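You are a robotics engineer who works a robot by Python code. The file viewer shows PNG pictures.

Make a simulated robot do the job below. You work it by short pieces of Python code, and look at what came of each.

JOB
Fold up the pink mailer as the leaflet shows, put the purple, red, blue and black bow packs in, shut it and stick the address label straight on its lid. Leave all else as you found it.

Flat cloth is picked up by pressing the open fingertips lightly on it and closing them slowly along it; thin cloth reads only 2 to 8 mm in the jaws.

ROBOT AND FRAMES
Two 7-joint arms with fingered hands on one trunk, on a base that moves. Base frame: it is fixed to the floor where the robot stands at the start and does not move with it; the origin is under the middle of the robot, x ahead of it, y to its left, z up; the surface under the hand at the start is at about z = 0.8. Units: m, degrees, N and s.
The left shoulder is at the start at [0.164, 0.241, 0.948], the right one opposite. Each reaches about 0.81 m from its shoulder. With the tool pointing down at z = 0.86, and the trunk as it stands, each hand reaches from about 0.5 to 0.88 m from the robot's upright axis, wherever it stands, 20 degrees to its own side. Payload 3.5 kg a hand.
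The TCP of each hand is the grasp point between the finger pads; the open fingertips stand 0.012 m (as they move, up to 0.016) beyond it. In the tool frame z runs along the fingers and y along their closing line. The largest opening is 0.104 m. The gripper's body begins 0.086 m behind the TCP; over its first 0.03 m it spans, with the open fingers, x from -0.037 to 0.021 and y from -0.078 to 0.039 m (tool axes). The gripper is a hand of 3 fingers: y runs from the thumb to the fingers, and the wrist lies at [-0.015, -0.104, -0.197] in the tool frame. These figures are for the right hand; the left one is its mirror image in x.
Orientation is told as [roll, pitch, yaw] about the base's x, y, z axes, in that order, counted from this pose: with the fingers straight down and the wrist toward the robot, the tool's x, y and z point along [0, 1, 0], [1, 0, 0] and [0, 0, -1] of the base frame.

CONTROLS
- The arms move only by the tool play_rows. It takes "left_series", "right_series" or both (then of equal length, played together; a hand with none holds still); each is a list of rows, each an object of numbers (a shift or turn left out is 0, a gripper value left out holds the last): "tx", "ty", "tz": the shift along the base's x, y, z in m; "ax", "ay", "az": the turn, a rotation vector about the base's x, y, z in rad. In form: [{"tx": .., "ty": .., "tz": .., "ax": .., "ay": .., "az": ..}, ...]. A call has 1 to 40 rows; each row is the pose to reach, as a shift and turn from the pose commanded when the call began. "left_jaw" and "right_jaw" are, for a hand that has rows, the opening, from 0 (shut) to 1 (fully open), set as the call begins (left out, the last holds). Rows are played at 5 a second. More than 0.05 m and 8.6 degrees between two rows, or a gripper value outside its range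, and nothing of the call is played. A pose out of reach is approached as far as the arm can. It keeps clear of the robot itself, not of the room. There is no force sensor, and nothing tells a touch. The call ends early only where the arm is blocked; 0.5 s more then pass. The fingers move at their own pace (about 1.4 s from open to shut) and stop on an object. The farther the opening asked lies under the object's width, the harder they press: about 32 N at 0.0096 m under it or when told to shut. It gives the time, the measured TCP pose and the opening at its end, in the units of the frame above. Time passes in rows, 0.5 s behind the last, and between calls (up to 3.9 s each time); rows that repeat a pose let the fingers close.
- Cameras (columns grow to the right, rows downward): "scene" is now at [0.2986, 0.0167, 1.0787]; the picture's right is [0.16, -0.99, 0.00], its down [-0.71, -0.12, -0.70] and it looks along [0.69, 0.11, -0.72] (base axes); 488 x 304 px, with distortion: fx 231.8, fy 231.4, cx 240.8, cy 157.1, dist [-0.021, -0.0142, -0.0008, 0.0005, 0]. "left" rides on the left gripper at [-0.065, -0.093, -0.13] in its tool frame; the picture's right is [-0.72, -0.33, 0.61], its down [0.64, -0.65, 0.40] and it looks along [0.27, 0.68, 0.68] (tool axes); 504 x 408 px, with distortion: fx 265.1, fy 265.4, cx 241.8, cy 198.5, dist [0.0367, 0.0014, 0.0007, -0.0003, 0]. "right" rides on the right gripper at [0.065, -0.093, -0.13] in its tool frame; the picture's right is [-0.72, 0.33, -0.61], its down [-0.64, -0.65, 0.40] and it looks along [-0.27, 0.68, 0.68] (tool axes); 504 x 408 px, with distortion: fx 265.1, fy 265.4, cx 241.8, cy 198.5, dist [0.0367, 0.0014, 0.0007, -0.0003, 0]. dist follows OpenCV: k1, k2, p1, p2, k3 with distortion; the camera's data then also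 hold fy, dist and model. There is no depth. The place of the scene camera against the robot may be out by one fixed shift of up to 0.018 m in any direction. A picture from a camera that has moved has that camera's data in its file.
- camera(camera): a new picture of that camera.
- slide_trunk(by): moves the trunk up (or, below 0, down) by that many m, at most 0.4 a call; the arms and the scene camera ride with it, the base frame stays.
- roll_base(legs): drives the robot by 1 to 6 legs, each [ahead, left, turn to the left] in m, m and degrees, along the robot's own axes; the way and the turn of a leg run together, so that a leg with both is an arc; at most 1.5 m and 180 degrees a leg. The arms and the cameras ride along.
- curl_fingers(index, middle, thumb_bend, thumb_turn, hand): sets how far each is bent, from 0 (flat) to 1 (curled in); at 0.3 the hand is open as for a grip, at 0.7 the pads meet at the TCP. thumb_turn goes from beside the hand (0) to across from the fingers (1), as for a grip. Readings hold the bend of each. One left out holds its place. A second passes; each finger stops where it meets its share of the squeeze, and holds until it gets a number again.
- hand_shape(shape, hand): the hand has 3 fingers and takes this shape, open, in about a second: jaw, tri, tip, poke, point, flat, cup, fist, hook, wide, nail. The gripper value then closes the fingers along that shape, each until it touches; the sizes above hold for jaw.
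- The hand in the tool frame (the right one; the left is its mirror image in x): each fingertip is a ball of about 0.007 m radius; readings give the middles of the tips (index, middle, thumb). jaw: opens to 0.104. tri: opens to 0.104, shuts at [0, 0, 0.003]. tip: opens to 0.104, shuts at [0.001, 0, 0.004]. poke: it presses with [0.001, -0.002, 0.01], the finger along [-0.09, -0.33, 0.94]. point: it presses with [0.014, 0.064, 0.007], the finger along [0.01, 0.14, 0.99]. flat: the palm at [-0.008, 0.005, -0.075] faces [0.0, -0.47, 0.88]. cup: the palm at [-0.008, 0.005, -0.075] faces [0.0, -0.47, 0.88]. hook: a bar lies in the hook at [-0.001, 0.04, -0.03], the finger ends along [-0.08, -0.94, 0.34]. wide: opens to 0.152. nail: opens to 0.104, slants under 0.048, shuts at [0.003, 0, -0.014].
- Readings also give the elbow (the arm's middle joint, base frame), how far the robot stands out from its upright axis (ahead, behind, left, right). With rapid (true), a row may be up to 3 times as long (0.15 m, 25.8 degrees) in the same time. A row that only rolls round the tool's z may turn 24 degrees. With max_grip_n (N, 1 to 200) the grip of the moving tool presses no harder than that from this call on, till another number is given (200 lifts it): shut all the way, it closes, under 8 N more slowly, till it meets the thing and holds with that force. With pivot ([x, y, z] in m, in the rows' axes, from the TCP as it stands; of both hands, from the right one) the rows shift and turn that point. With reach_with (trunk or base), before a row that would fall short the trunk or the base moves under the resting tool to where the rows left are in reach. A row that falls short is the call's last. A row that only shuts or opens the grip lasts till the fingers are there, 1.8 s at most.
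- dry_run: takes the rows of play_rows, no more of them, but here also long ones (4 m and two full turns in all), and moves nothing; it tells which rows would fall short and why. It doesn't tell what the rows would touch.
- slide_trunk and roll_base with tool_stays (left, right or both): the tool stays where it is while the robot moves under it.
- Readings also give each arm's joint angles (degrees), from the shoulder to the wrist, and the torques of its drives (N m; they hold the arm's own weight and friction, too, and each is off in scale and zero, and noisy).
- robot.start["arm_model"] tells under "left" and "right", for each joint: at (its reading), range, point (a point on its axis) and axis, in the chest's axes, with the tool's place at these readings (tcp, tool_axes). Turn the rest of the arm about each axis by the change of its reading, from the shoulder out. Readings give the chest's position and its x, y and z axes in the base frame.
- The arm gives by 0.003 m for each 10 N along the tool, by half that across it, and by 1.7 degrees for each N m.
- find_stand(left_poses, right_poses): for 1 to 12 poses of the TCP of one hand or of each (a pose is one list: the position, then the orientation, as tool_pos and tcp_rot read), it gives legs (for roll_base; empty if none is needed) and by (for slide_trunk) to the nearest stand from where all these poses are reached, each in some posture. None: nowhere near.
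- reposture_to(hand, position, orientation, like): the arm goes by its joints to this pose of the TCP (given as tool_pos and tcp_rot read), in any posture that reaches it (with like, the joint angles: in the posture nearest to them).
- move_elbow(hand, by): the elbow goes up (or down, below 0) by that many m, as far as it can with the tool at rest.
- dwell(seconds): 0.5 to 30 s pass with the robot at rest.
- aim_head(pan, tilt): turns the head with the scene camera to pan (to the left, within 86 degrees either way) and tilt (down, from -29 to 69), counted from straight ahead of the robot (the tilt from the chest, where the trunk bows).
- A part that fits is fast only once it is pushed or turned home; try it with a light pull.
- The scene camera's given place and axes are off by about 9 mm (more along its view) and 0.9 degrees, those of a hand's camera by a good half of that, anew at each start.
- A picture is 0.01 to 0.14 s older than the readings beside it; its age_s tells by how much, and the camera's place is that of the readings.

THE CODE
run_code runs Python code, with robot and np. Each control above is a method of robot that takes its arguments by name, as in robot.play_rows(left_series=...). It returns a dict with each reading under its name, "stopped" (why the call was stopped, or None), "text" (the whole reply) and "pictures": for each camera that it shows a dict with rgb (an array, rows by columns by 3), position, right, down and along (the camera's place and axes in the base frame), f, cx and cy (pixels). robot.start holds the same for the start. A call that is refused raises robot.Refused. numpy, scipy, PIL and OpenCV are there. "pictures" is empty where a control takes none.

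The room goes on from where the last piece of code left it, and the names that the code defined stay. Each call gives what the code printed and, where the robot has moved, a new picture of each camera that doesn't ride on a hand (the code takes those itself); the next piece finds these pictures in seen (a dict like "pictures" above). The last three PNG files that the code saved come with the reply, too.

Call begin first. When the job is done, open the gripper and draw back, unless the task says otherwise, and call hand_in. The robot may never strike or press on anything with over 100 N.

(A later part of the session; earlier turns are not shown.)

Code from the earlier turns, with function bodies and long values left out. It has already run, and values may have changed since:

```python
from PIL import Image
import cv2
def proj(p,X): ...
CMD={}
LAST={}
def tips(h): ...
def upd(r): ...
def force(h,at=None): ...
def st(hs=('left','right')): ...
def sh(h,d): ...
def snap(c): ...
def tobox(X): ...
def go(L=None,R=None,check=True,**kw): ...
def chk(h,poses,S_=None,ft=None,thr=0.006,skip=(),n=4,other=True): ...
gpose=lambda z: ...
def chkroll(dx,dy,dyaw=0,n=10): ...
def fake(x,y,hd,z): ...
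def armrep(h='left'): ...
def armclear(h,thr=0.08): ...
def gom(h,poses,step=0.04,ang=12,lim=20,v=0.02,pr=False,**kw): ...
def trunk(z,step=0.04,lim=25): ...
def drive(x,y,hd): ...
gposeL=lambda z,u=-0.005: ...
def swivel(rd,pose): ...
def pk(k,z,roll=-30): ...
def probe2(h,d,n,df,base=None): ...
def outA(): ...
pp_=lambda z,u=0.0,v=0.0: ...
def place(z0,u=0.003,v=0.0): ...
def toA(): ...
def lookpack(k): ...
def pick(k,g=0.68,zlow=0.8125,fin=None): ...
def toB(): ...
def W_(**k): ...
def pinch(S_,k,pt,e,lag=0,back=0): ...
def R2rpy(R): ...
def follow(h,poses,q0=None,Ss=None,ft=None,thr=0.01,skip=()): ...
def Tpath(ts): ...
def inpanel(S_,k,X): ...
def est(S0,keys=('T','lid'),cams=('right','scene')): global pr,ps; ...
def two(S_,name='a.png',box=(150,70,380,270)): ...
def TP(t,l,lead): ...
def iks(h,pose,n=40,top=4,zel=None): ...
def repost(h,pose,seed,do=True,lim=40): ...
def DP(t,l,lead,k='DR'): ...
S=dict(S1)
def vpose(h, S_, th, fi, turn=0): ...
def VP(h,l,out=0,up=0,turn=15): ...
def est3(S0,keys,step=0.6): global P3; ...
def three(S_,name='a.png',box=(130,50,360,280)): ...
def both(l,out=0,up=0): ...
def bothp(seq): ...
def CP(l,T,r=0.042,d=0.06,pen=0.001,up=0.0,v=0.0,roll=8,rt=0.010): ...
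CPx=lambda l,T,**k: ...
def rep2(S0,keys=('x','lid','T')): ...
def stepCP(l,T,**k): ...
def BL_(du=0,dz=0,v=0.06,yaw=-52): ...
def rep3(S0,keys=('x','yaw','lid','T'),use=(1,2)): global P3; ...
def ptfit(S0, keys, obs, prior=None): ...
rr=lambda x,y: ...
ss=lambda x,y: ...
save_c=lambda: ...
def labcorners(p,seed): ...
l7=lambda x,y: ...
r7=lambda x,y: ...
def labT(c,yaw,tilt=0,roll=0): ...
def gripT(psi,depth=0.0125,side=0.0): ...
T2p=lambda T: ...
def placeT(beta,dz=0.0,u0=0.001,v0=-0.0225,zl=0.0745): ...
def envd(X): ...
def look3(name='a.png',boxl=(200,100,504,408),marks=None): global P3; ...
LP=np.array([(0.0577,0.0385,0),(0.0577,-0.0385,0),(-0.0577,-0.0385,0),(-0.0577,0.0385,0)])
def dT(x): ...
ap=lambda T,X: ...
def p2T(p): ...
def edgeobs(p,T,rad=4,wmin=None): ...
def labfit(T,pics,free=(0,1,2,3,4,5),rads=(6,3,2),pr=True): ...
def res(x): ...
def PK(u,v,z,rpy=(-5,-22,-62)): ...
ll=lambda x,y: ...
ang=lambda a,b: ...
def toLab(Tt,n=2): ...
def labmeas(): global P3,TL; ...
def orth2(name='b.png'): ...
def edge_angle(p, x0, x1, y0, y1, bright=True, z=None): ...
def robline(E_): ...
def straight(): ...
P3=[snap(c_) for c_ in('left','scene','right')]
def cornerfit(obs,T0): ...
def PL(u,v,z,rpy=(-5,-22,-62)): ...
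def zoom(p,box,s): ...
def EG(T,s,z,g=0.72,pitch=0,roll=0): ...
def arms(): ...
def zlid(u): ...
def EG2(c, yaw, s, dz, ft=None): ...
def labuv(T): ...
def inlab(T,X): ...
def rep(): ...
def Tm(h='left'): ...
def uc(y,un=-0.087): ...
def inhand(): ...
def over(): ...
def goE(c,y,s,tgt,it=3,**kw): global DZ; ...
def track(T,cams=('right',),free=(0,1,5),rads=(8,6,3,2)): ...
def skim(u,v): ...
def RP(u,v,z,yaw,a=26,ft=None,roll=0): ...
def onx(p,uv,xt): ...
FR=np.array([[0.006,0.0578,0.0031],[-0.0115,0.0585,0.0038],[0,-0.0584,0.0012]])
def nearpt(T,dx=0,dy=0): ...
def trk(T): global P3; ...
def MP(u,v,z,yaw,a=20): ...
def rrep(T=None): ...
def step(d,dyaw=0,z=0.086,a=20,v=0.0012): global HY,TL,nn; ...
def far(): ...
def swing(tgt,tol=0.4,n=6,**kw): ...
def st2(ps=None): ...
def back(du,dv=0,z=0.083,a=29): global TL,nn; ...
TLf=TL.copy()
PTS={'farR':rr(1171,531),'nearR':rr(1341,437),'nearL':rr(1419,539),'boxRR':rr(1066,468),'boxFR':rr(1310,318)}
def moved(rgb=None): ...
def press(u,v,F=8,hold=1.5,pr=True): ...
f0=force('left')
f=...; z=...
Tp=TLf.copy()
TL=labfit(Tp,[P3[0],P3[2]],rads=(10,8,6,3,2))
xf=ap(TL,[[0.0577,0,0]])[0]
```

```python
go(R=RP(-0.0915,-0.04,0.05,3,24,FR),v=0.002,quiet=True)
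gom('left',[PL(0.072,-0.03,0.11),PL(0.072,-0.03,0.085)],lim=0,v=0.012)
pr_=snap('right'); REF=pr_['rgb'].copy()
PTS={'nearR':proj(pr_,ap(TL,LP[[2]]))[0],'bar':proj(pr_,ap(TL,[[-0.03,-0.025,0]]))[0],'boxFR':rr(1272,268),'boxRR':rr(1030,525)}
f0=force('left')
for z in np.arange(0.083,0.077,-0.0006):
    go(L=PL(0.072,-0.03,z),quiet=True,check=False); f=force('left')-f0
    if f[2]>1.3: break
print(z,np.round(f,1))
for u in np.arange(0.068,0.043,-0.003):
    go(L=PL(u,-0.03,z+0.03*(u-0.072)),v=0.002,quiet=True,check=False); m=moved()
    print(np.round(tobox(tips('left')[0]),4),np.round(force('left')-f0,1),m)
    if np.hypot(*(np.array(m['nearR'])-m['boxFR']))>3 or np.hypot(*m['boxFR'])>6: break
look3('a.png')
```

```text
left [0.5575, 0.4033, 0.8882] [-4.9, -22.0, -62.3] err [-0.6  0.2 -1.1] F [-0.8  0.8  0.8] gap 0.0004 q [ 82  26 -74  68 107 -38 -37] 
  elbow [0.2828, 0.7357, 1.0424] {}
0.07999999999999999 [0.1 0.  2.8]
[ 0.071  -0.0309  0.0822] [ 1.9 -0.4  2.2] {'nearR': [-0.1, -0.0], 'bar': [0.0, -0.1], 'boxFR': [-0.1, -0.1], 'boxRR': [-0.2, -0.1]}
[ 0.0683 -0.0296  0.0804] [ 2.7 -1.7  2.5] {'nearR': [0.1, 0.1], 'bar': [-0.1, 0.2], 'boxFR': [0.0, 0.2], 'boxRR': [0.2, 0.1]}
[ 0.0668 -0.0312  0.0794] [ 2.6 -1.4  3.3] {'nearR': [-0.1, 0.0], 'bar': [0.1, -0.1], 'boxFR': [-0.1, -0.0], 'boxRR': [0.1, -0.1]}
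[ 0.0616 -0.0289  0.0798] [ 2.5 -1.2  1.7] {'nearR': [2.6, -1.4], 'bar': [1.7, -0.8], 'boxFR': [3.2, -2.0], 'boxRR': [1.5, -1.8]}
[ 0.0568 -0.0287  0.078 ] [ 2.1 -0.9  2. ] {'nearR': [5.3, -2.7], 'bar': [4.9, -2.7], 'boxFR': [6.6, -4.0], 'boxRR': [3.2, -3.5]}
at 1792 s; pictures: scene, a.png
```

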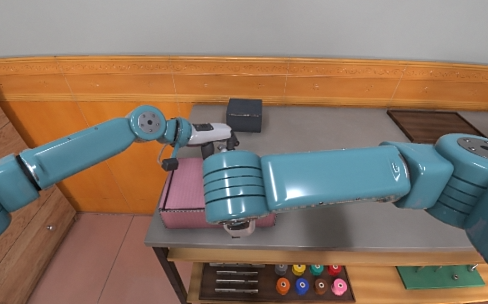

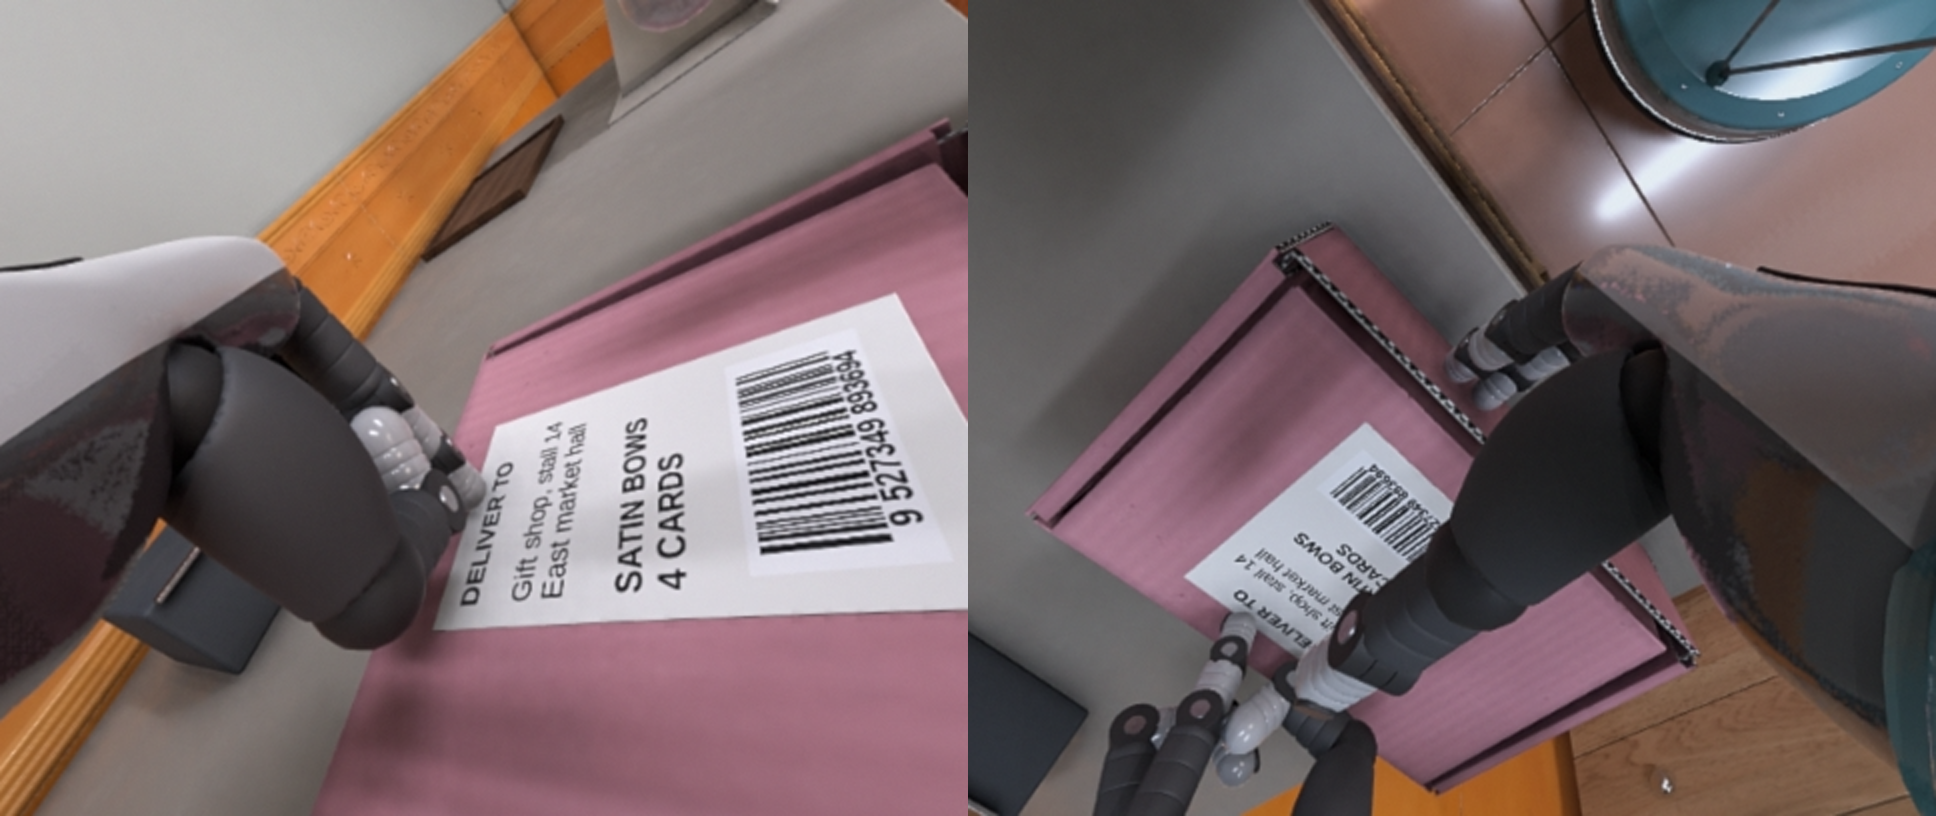

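```python
for u in np.arange(0.053,0.034,-0.003):
    go(L=PL(u,-0.03,z+0.03*(u-0.072)),v=0.002,quiet=True,check=False); m=moved()
    print(np.round(tobox(tips('left')[0]),4),np.round(force('left')-f0,1),m)
    if np.hypot(*(np.array(m['nearR'])-m['boxFR']))>4 or np.hypot(*m['boxFR'])>12: break
look3('a.png')
```

```text
[ 0.0562 -0.0309  0.0786] [1.6 0.6 3.3] {'nearR': [5.1, -2.8], 'bar': [4.1, -2.4], 'boxFR': [6.3, -4.3], 'boxRR': [3.2, -3.6]}
[ 0.0553 -0.0316  0.078 ] [ 2.4 -1.6  3.4] {'nearR': [5.3, -2.6], 'bar': [5.0, -2.8], 'boxFR': [6.6, -4.1], 'boxRR': [3.2, -3.6]}
[ 0.0495 -0.0309  0.0788] [ 2.2 -1.1  3.1] {'nearR': [5.3, -2.7], 'bar': [5.1, -2.9], 'boxFR': [6.7, -4.2], 'boxRR': [3.3, -3.6]}
[ 0.0469 -0.0286  0.0788] [ 1.7 -0.3  4.2] {'nearR': [5.4, -2.6], 'bar': [5.0, -2.8], 'boxFR': [6.8, -4.2], 'boxRR': [3.4, -3.6]}
[ 0.041  -0.0265  0.0797] [ 2.5 -1.6  2.9] {'nearR': [5.4, -2.7], 'bar': [4.8, -2.6], 'boxFR': [6.9, -4.1], 'boxRR': [3.5, -3.4]}
[ 0.0376 -0.0273  0.0796] [ 2.3 -1.1  2.2] {'nearR': [5.5, -2.8], 'bar': [4.8, -2.6], 'boxFR': [6.9, -4.1], 'boxRR': [3.5, -3.6]}
[ 0.0362 -0.0265  0.0791] [ 1.9 -0.4  2.1] {'nearR': [5.3, -2.8], 'bar': [4.6, -2.7], 'boxFR': [6.7, -4.3], 'boxRR': [3.3, -3.6]}
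at 1800 s; pictures: scene, a.png
```

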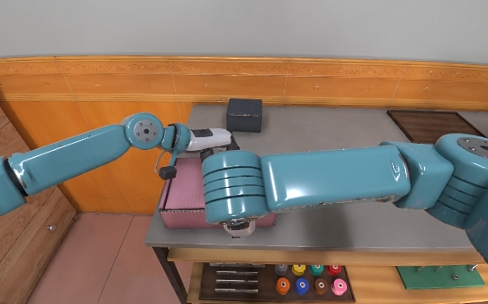

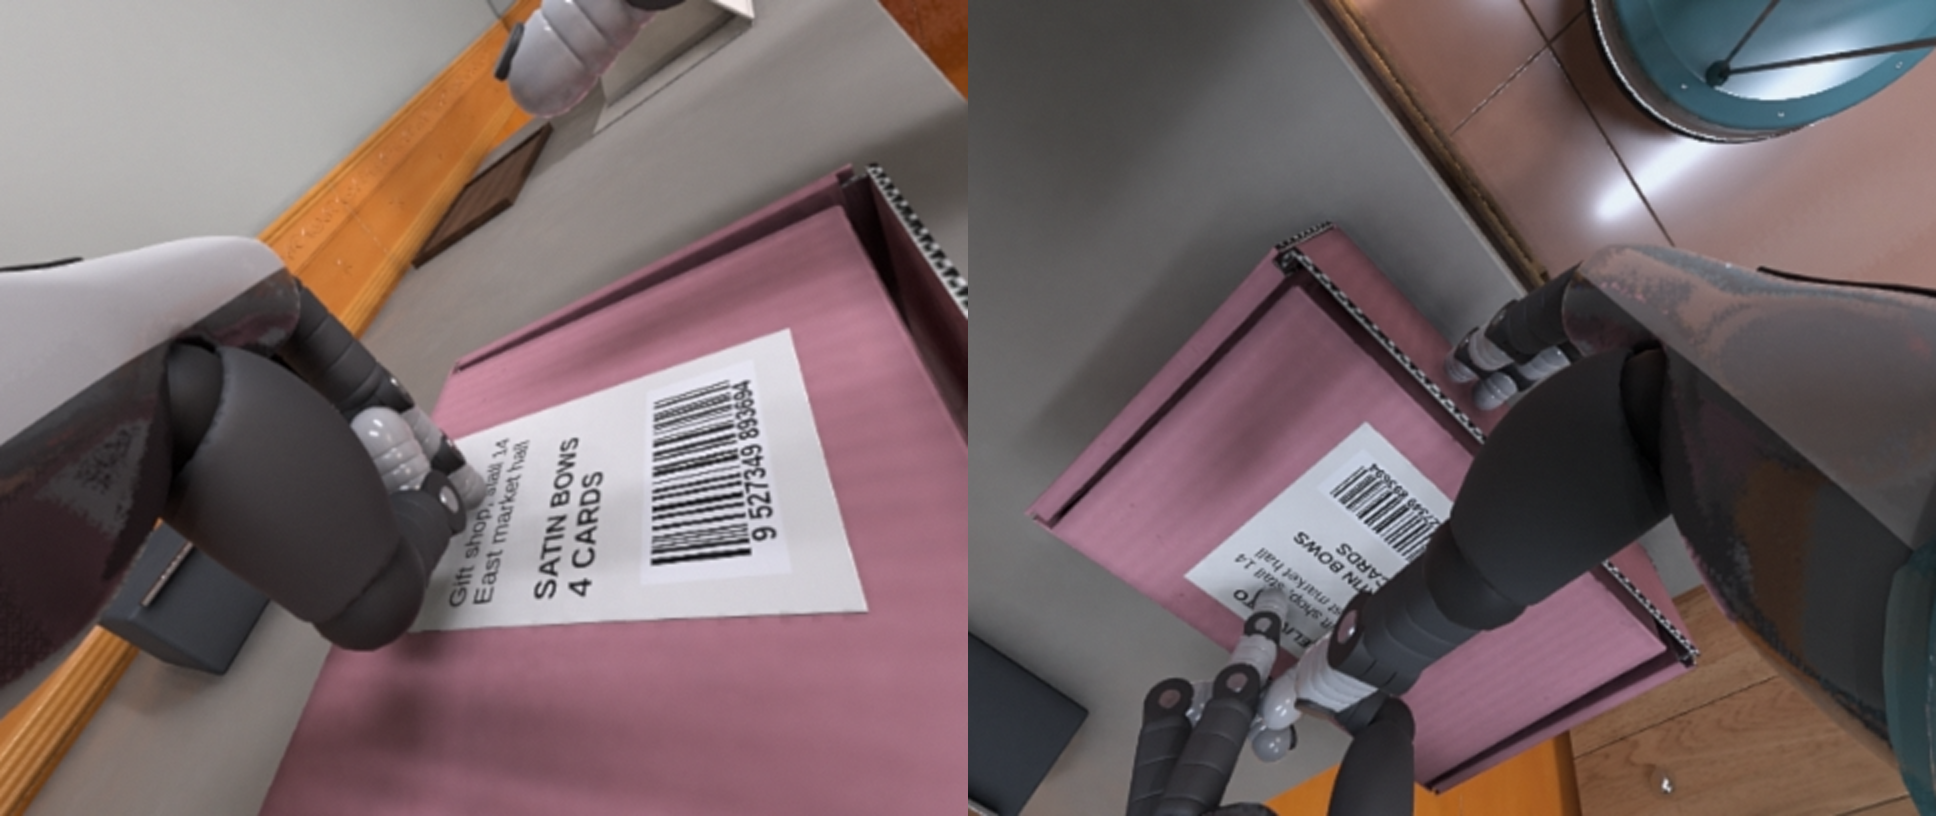

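```python
go(L=sh('left',[0,0,0.015]),v=0.005,quiet=True,check=False)
go(R=sh('right',[-0.02,0,0]),v=0.005,quiet=True)
S['x']-=0.005
gom('left',[PL(0.03,0.08,0.17)],lim=3,v=0.02)
gom('right',[RP(-0.125,-0.06,0.13,12,26,FR)],lim=3,v=0.02)
upd(robot.hand_shape(shape='jaw',hand='left')); go(L=CMD['left'],lj=1.0,hold=5,check=False,quiet=True)
look3('a.png'); orth2('b.png')
Tp=TL.copy(); Tp[0,3]-=0.005; TL=labfit(Tp,[P3[0],P3[2]],rads=(10,8,6,3,2)); xf=ap(TL,[[0.0577,0,0]])[0]
for p,r_ in ((P3[2],(0.33,0.44)),(P3[0],(0.33,0.39))):
    print(p['cam'],'label far',robline(edge_angle(p,xf[0]-0.006,xf[0]+0.006,xf[1]-0.034,xf[1]+0.03)),'box rear',robline(edge_angle(p,xf[0]+0.012,xf[0]+0.034,*r_,bright=False)))
```

```text
left [0.5149, 0.5143, 0.9713] [-4.8, -22.1, -62.3] err [ 3.   0.9 -3. ] F [ 0.7 -0.9 -0.6] gap 0.0004 q [ 86  48 -70  88 112 -46 -32] 
  elbow [0.2351, 0.8392, 1.0822] {}
right [0.3758, 0.3753, 0.9869] [0.8, 64.2, -167.8] err [0.  1.4 1.1] F [-0.3  0.2 -0.8] gap 0.0966 q [  98   16  -80  122   65 -100  -93] leaf 0.44
  elbow [0.2799, 0.0865, 1.118] {}
edges [[20, 20, 20, 20], [20, 20, 20, 20]] rms 0.26 centre [0.4827 0.4086 0.8751] rpy [ 0.25 -1.26 -1.  ]
right label far (np.float64(-0.87), np.float64(0.5393), 32) box rear (np.float64(-0.64), np.float64(0.5617), 55)
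left label far (np.float64(-1.16), np.float64(0.5398), 32) box rear (np.float64(-1.0), np.float64(0.5621), 30)
at 1813 s; pictures: scene, a.png, b.png
```

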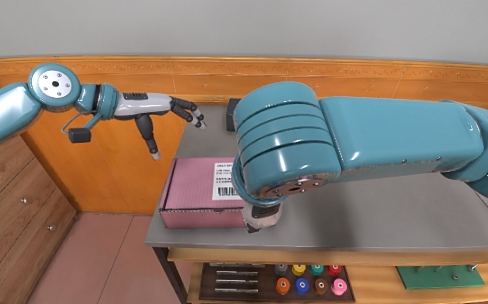

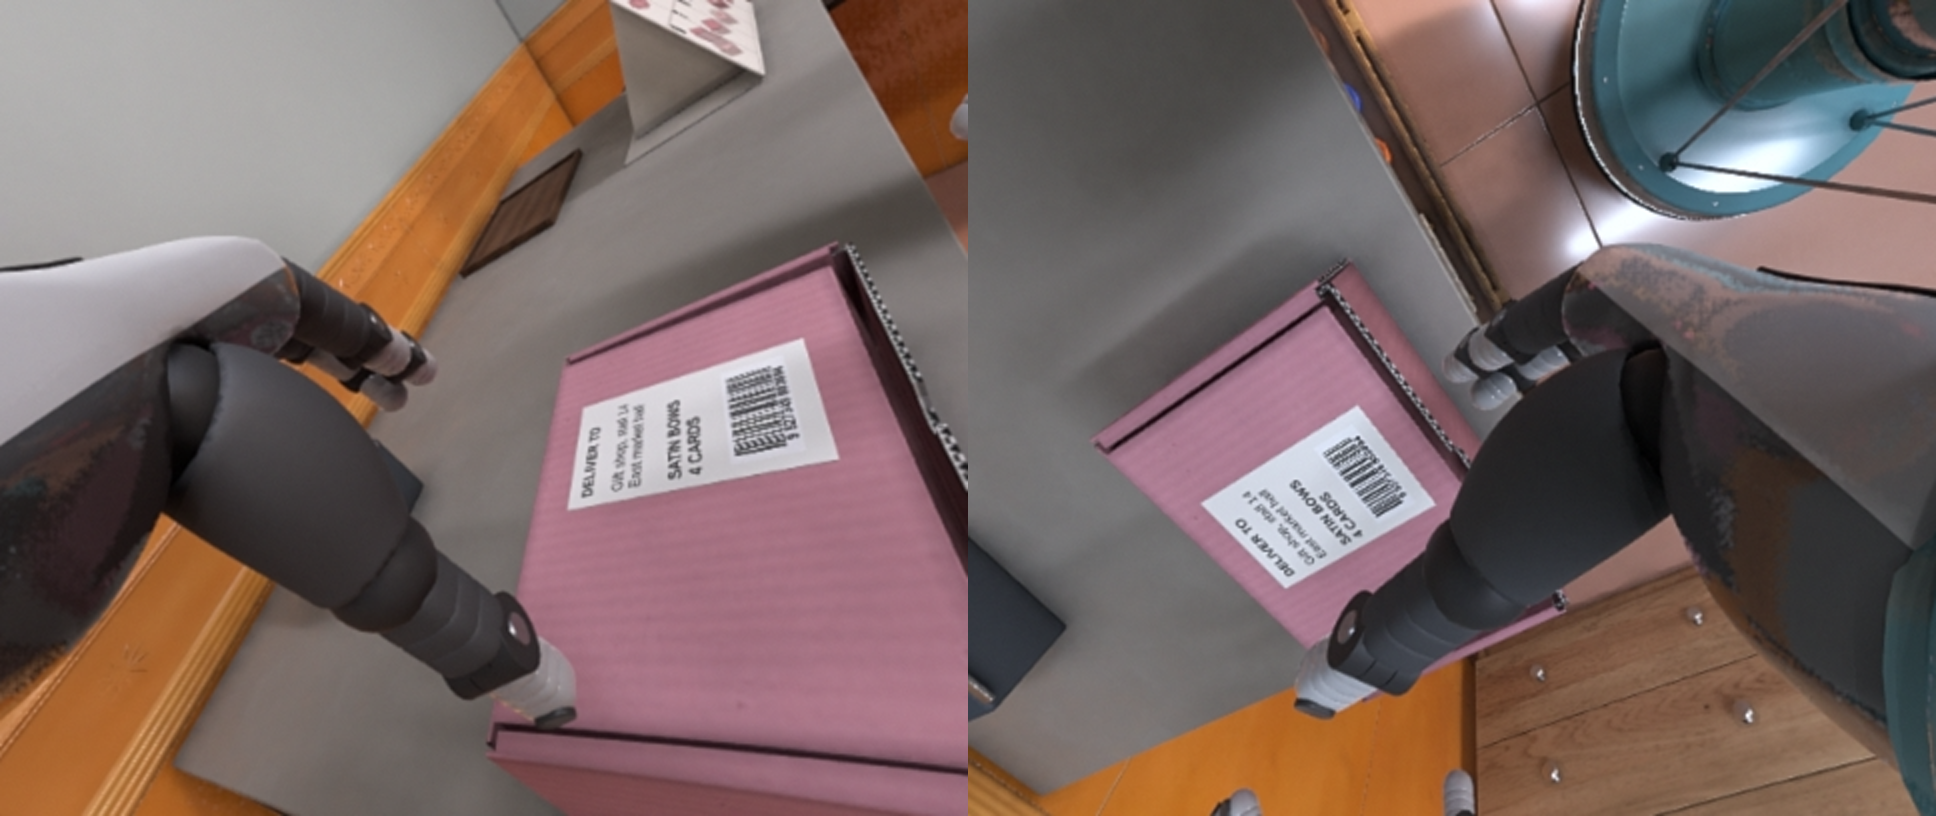

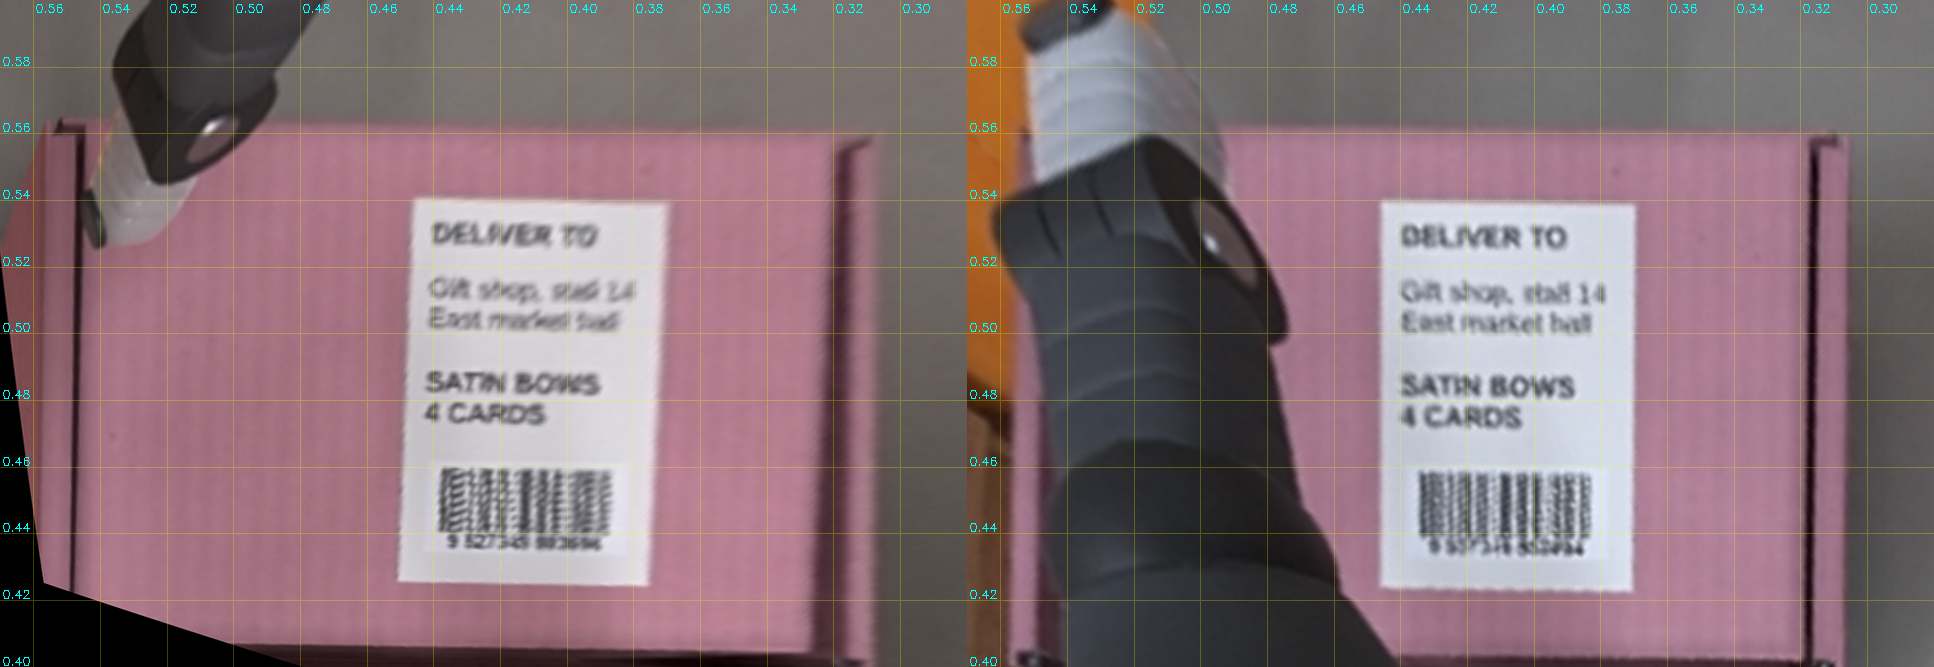

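```python
gom('left',[([0.53,0.58,1.08],None)],lim=20,v=0.025)
gom('right',[RP(-0.11,-0.12,0.20,22,32,FR),RP(-0.07,-0.27,0.21,35,36,FR)],lim=20,v=0.025)
upd(robot.dwell(seconds=3))
s1=snap('scene')
upd(robot.aim_head(pan=-35,tilt=38)); s2=snap('scene')
upd(robot.aim_head(pan=0,tilt=42))
Image.fromarray(np.hstack([cv2.resize(np.ascontiguousarray(s['rgb']),None,fx=2,fy=2,interpolation=cv2.INTER_CUBIC) for s in (s1,s2)])).save('c.png')
Image.fromarray(zoom(s1,(140,130,310,245),8)).save('b.png')
look3('a.png'); st()
```

```text
left [0.5301, 0.5812, 1.0762] [-4.9, -22.1, -62.4] err [ 0.1  1.2 -3.8] F [-0.3  0.3 -0.1] gap 0.0986 q [ 98  50 -66  77 120 -63 -36] 
  elbow [0.2303, 0.8431, 1.1283] {}
right [0.4362, 0.1778, 1.0598] [-0.2, 54.1, -145.6] err [ 2.   0.5 -1.3] F [-0.2 -0.3 -0.7] gap 0.0966 q [ 100   50  -63  109   92  -99 -159] leaf 0.40
  elbow [0.1874, -0.0644, 1.1373] {}
left [0.5312, 0.5802, 1.0759] [-4.9, -22.0, -62.4] err [ 1.2  0.2 -4.1] F [ 0.2 -0.1 -0.4] gap 0.0986 q [ 98  50 -66  77 120 -63 -36] 
right [0.4363, 0.1781, 1.0597] [-0.1, 54.3, -145.7] err [ 2.1  0.8 -1.4] F [ 0.3 -0.3 -1.2] gap 0.0966 q [ 100   50  -63  109   92  -99 -158] leaf 0.40
at 1832 s; pictures: scene, c.png, b.png, a.png
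```

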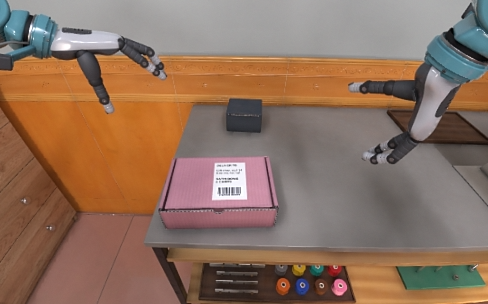

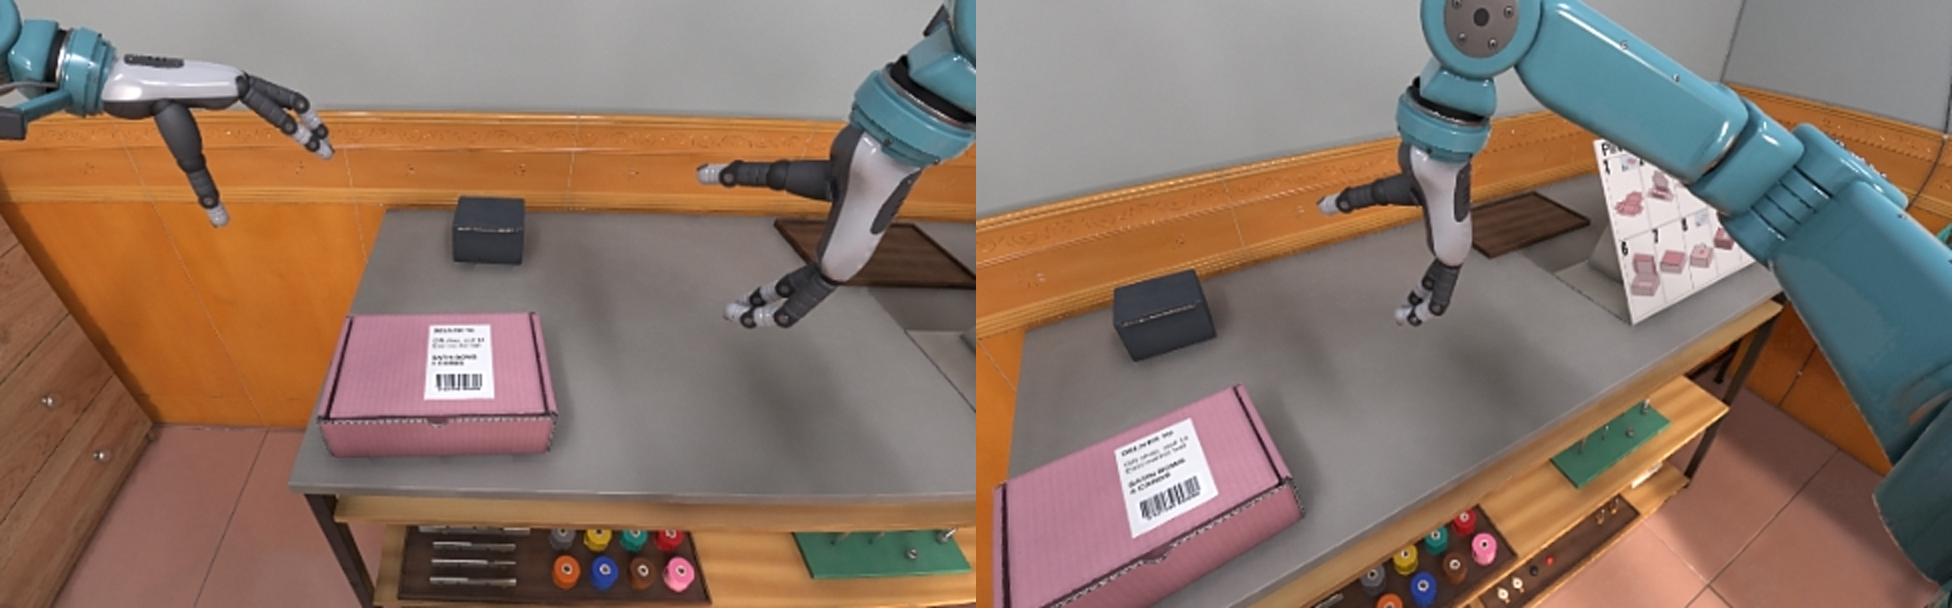

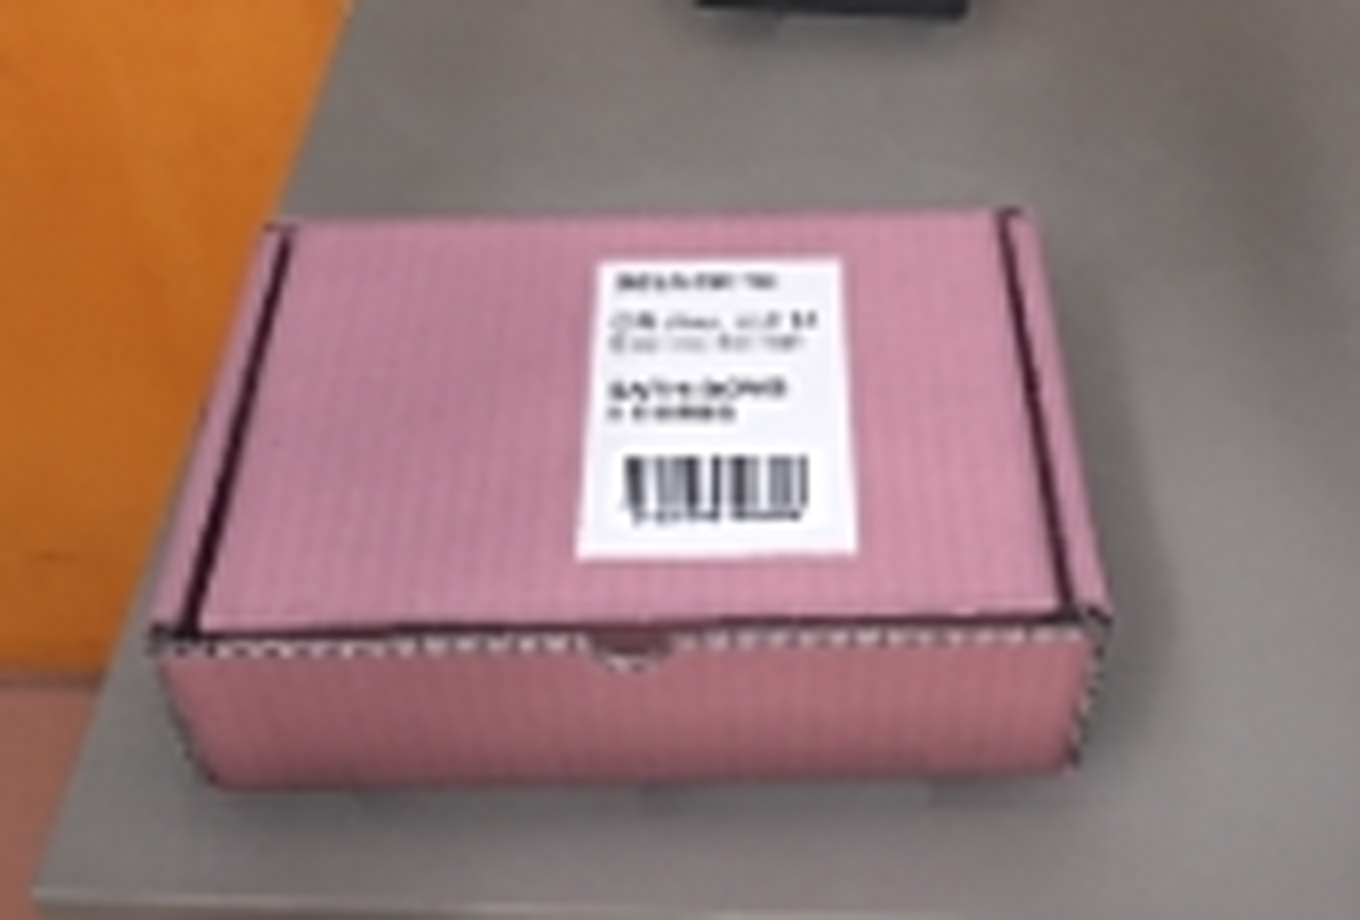

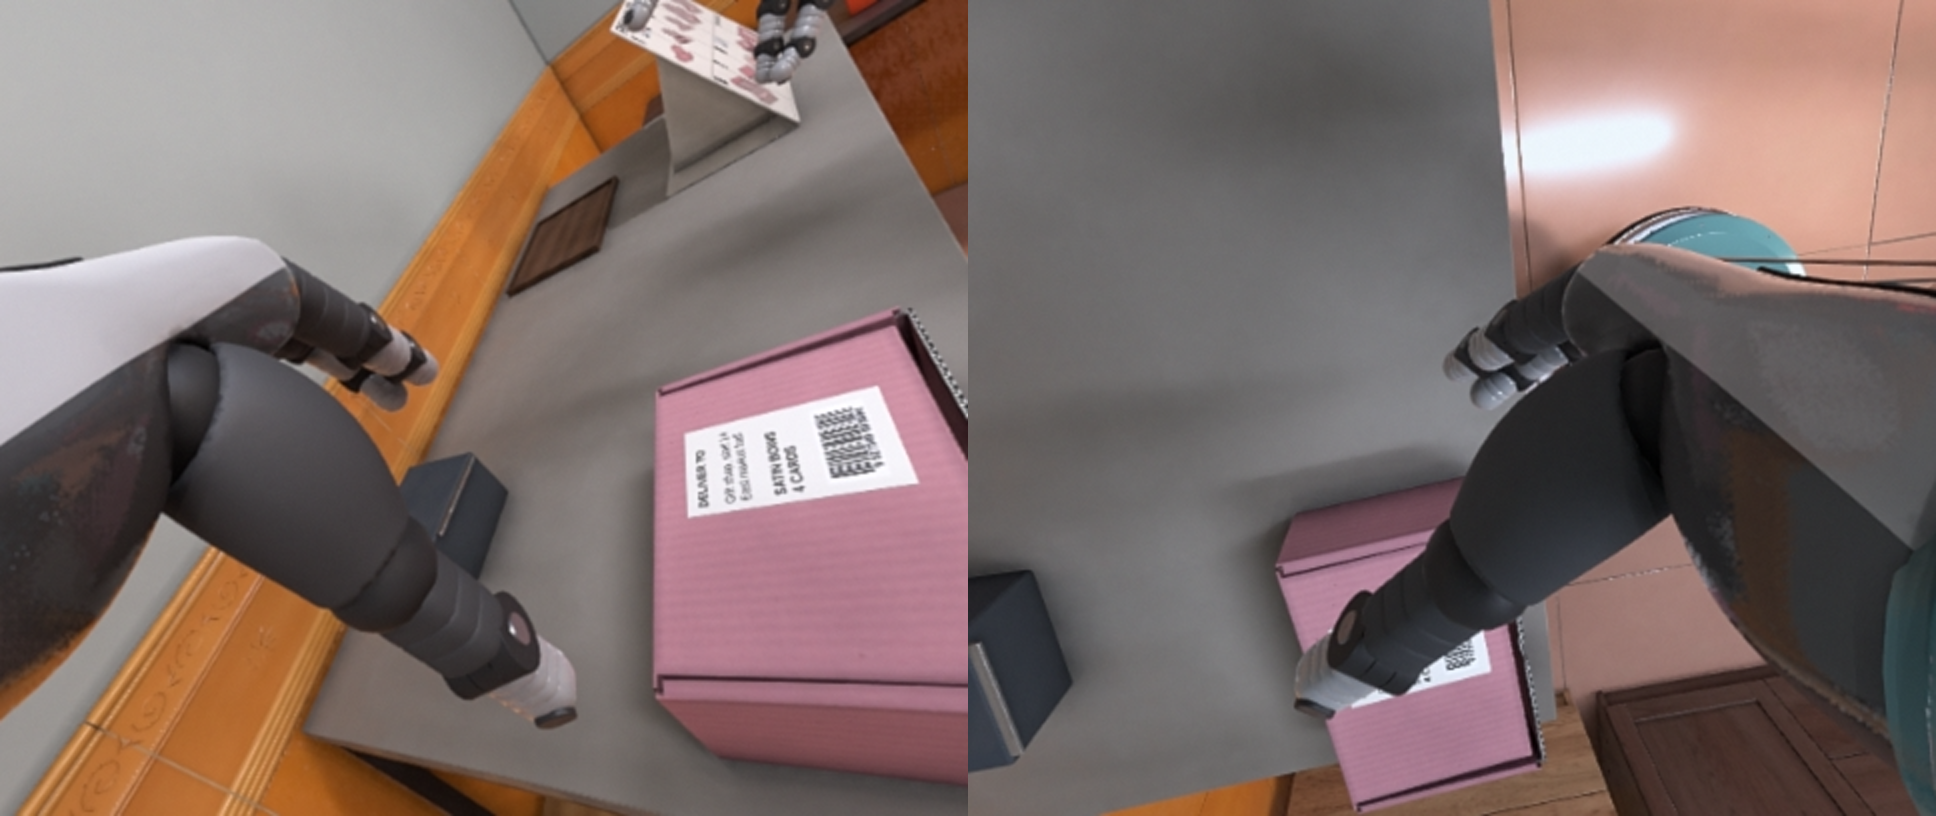

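Request:
hand_in()

```text
Handed in.
```

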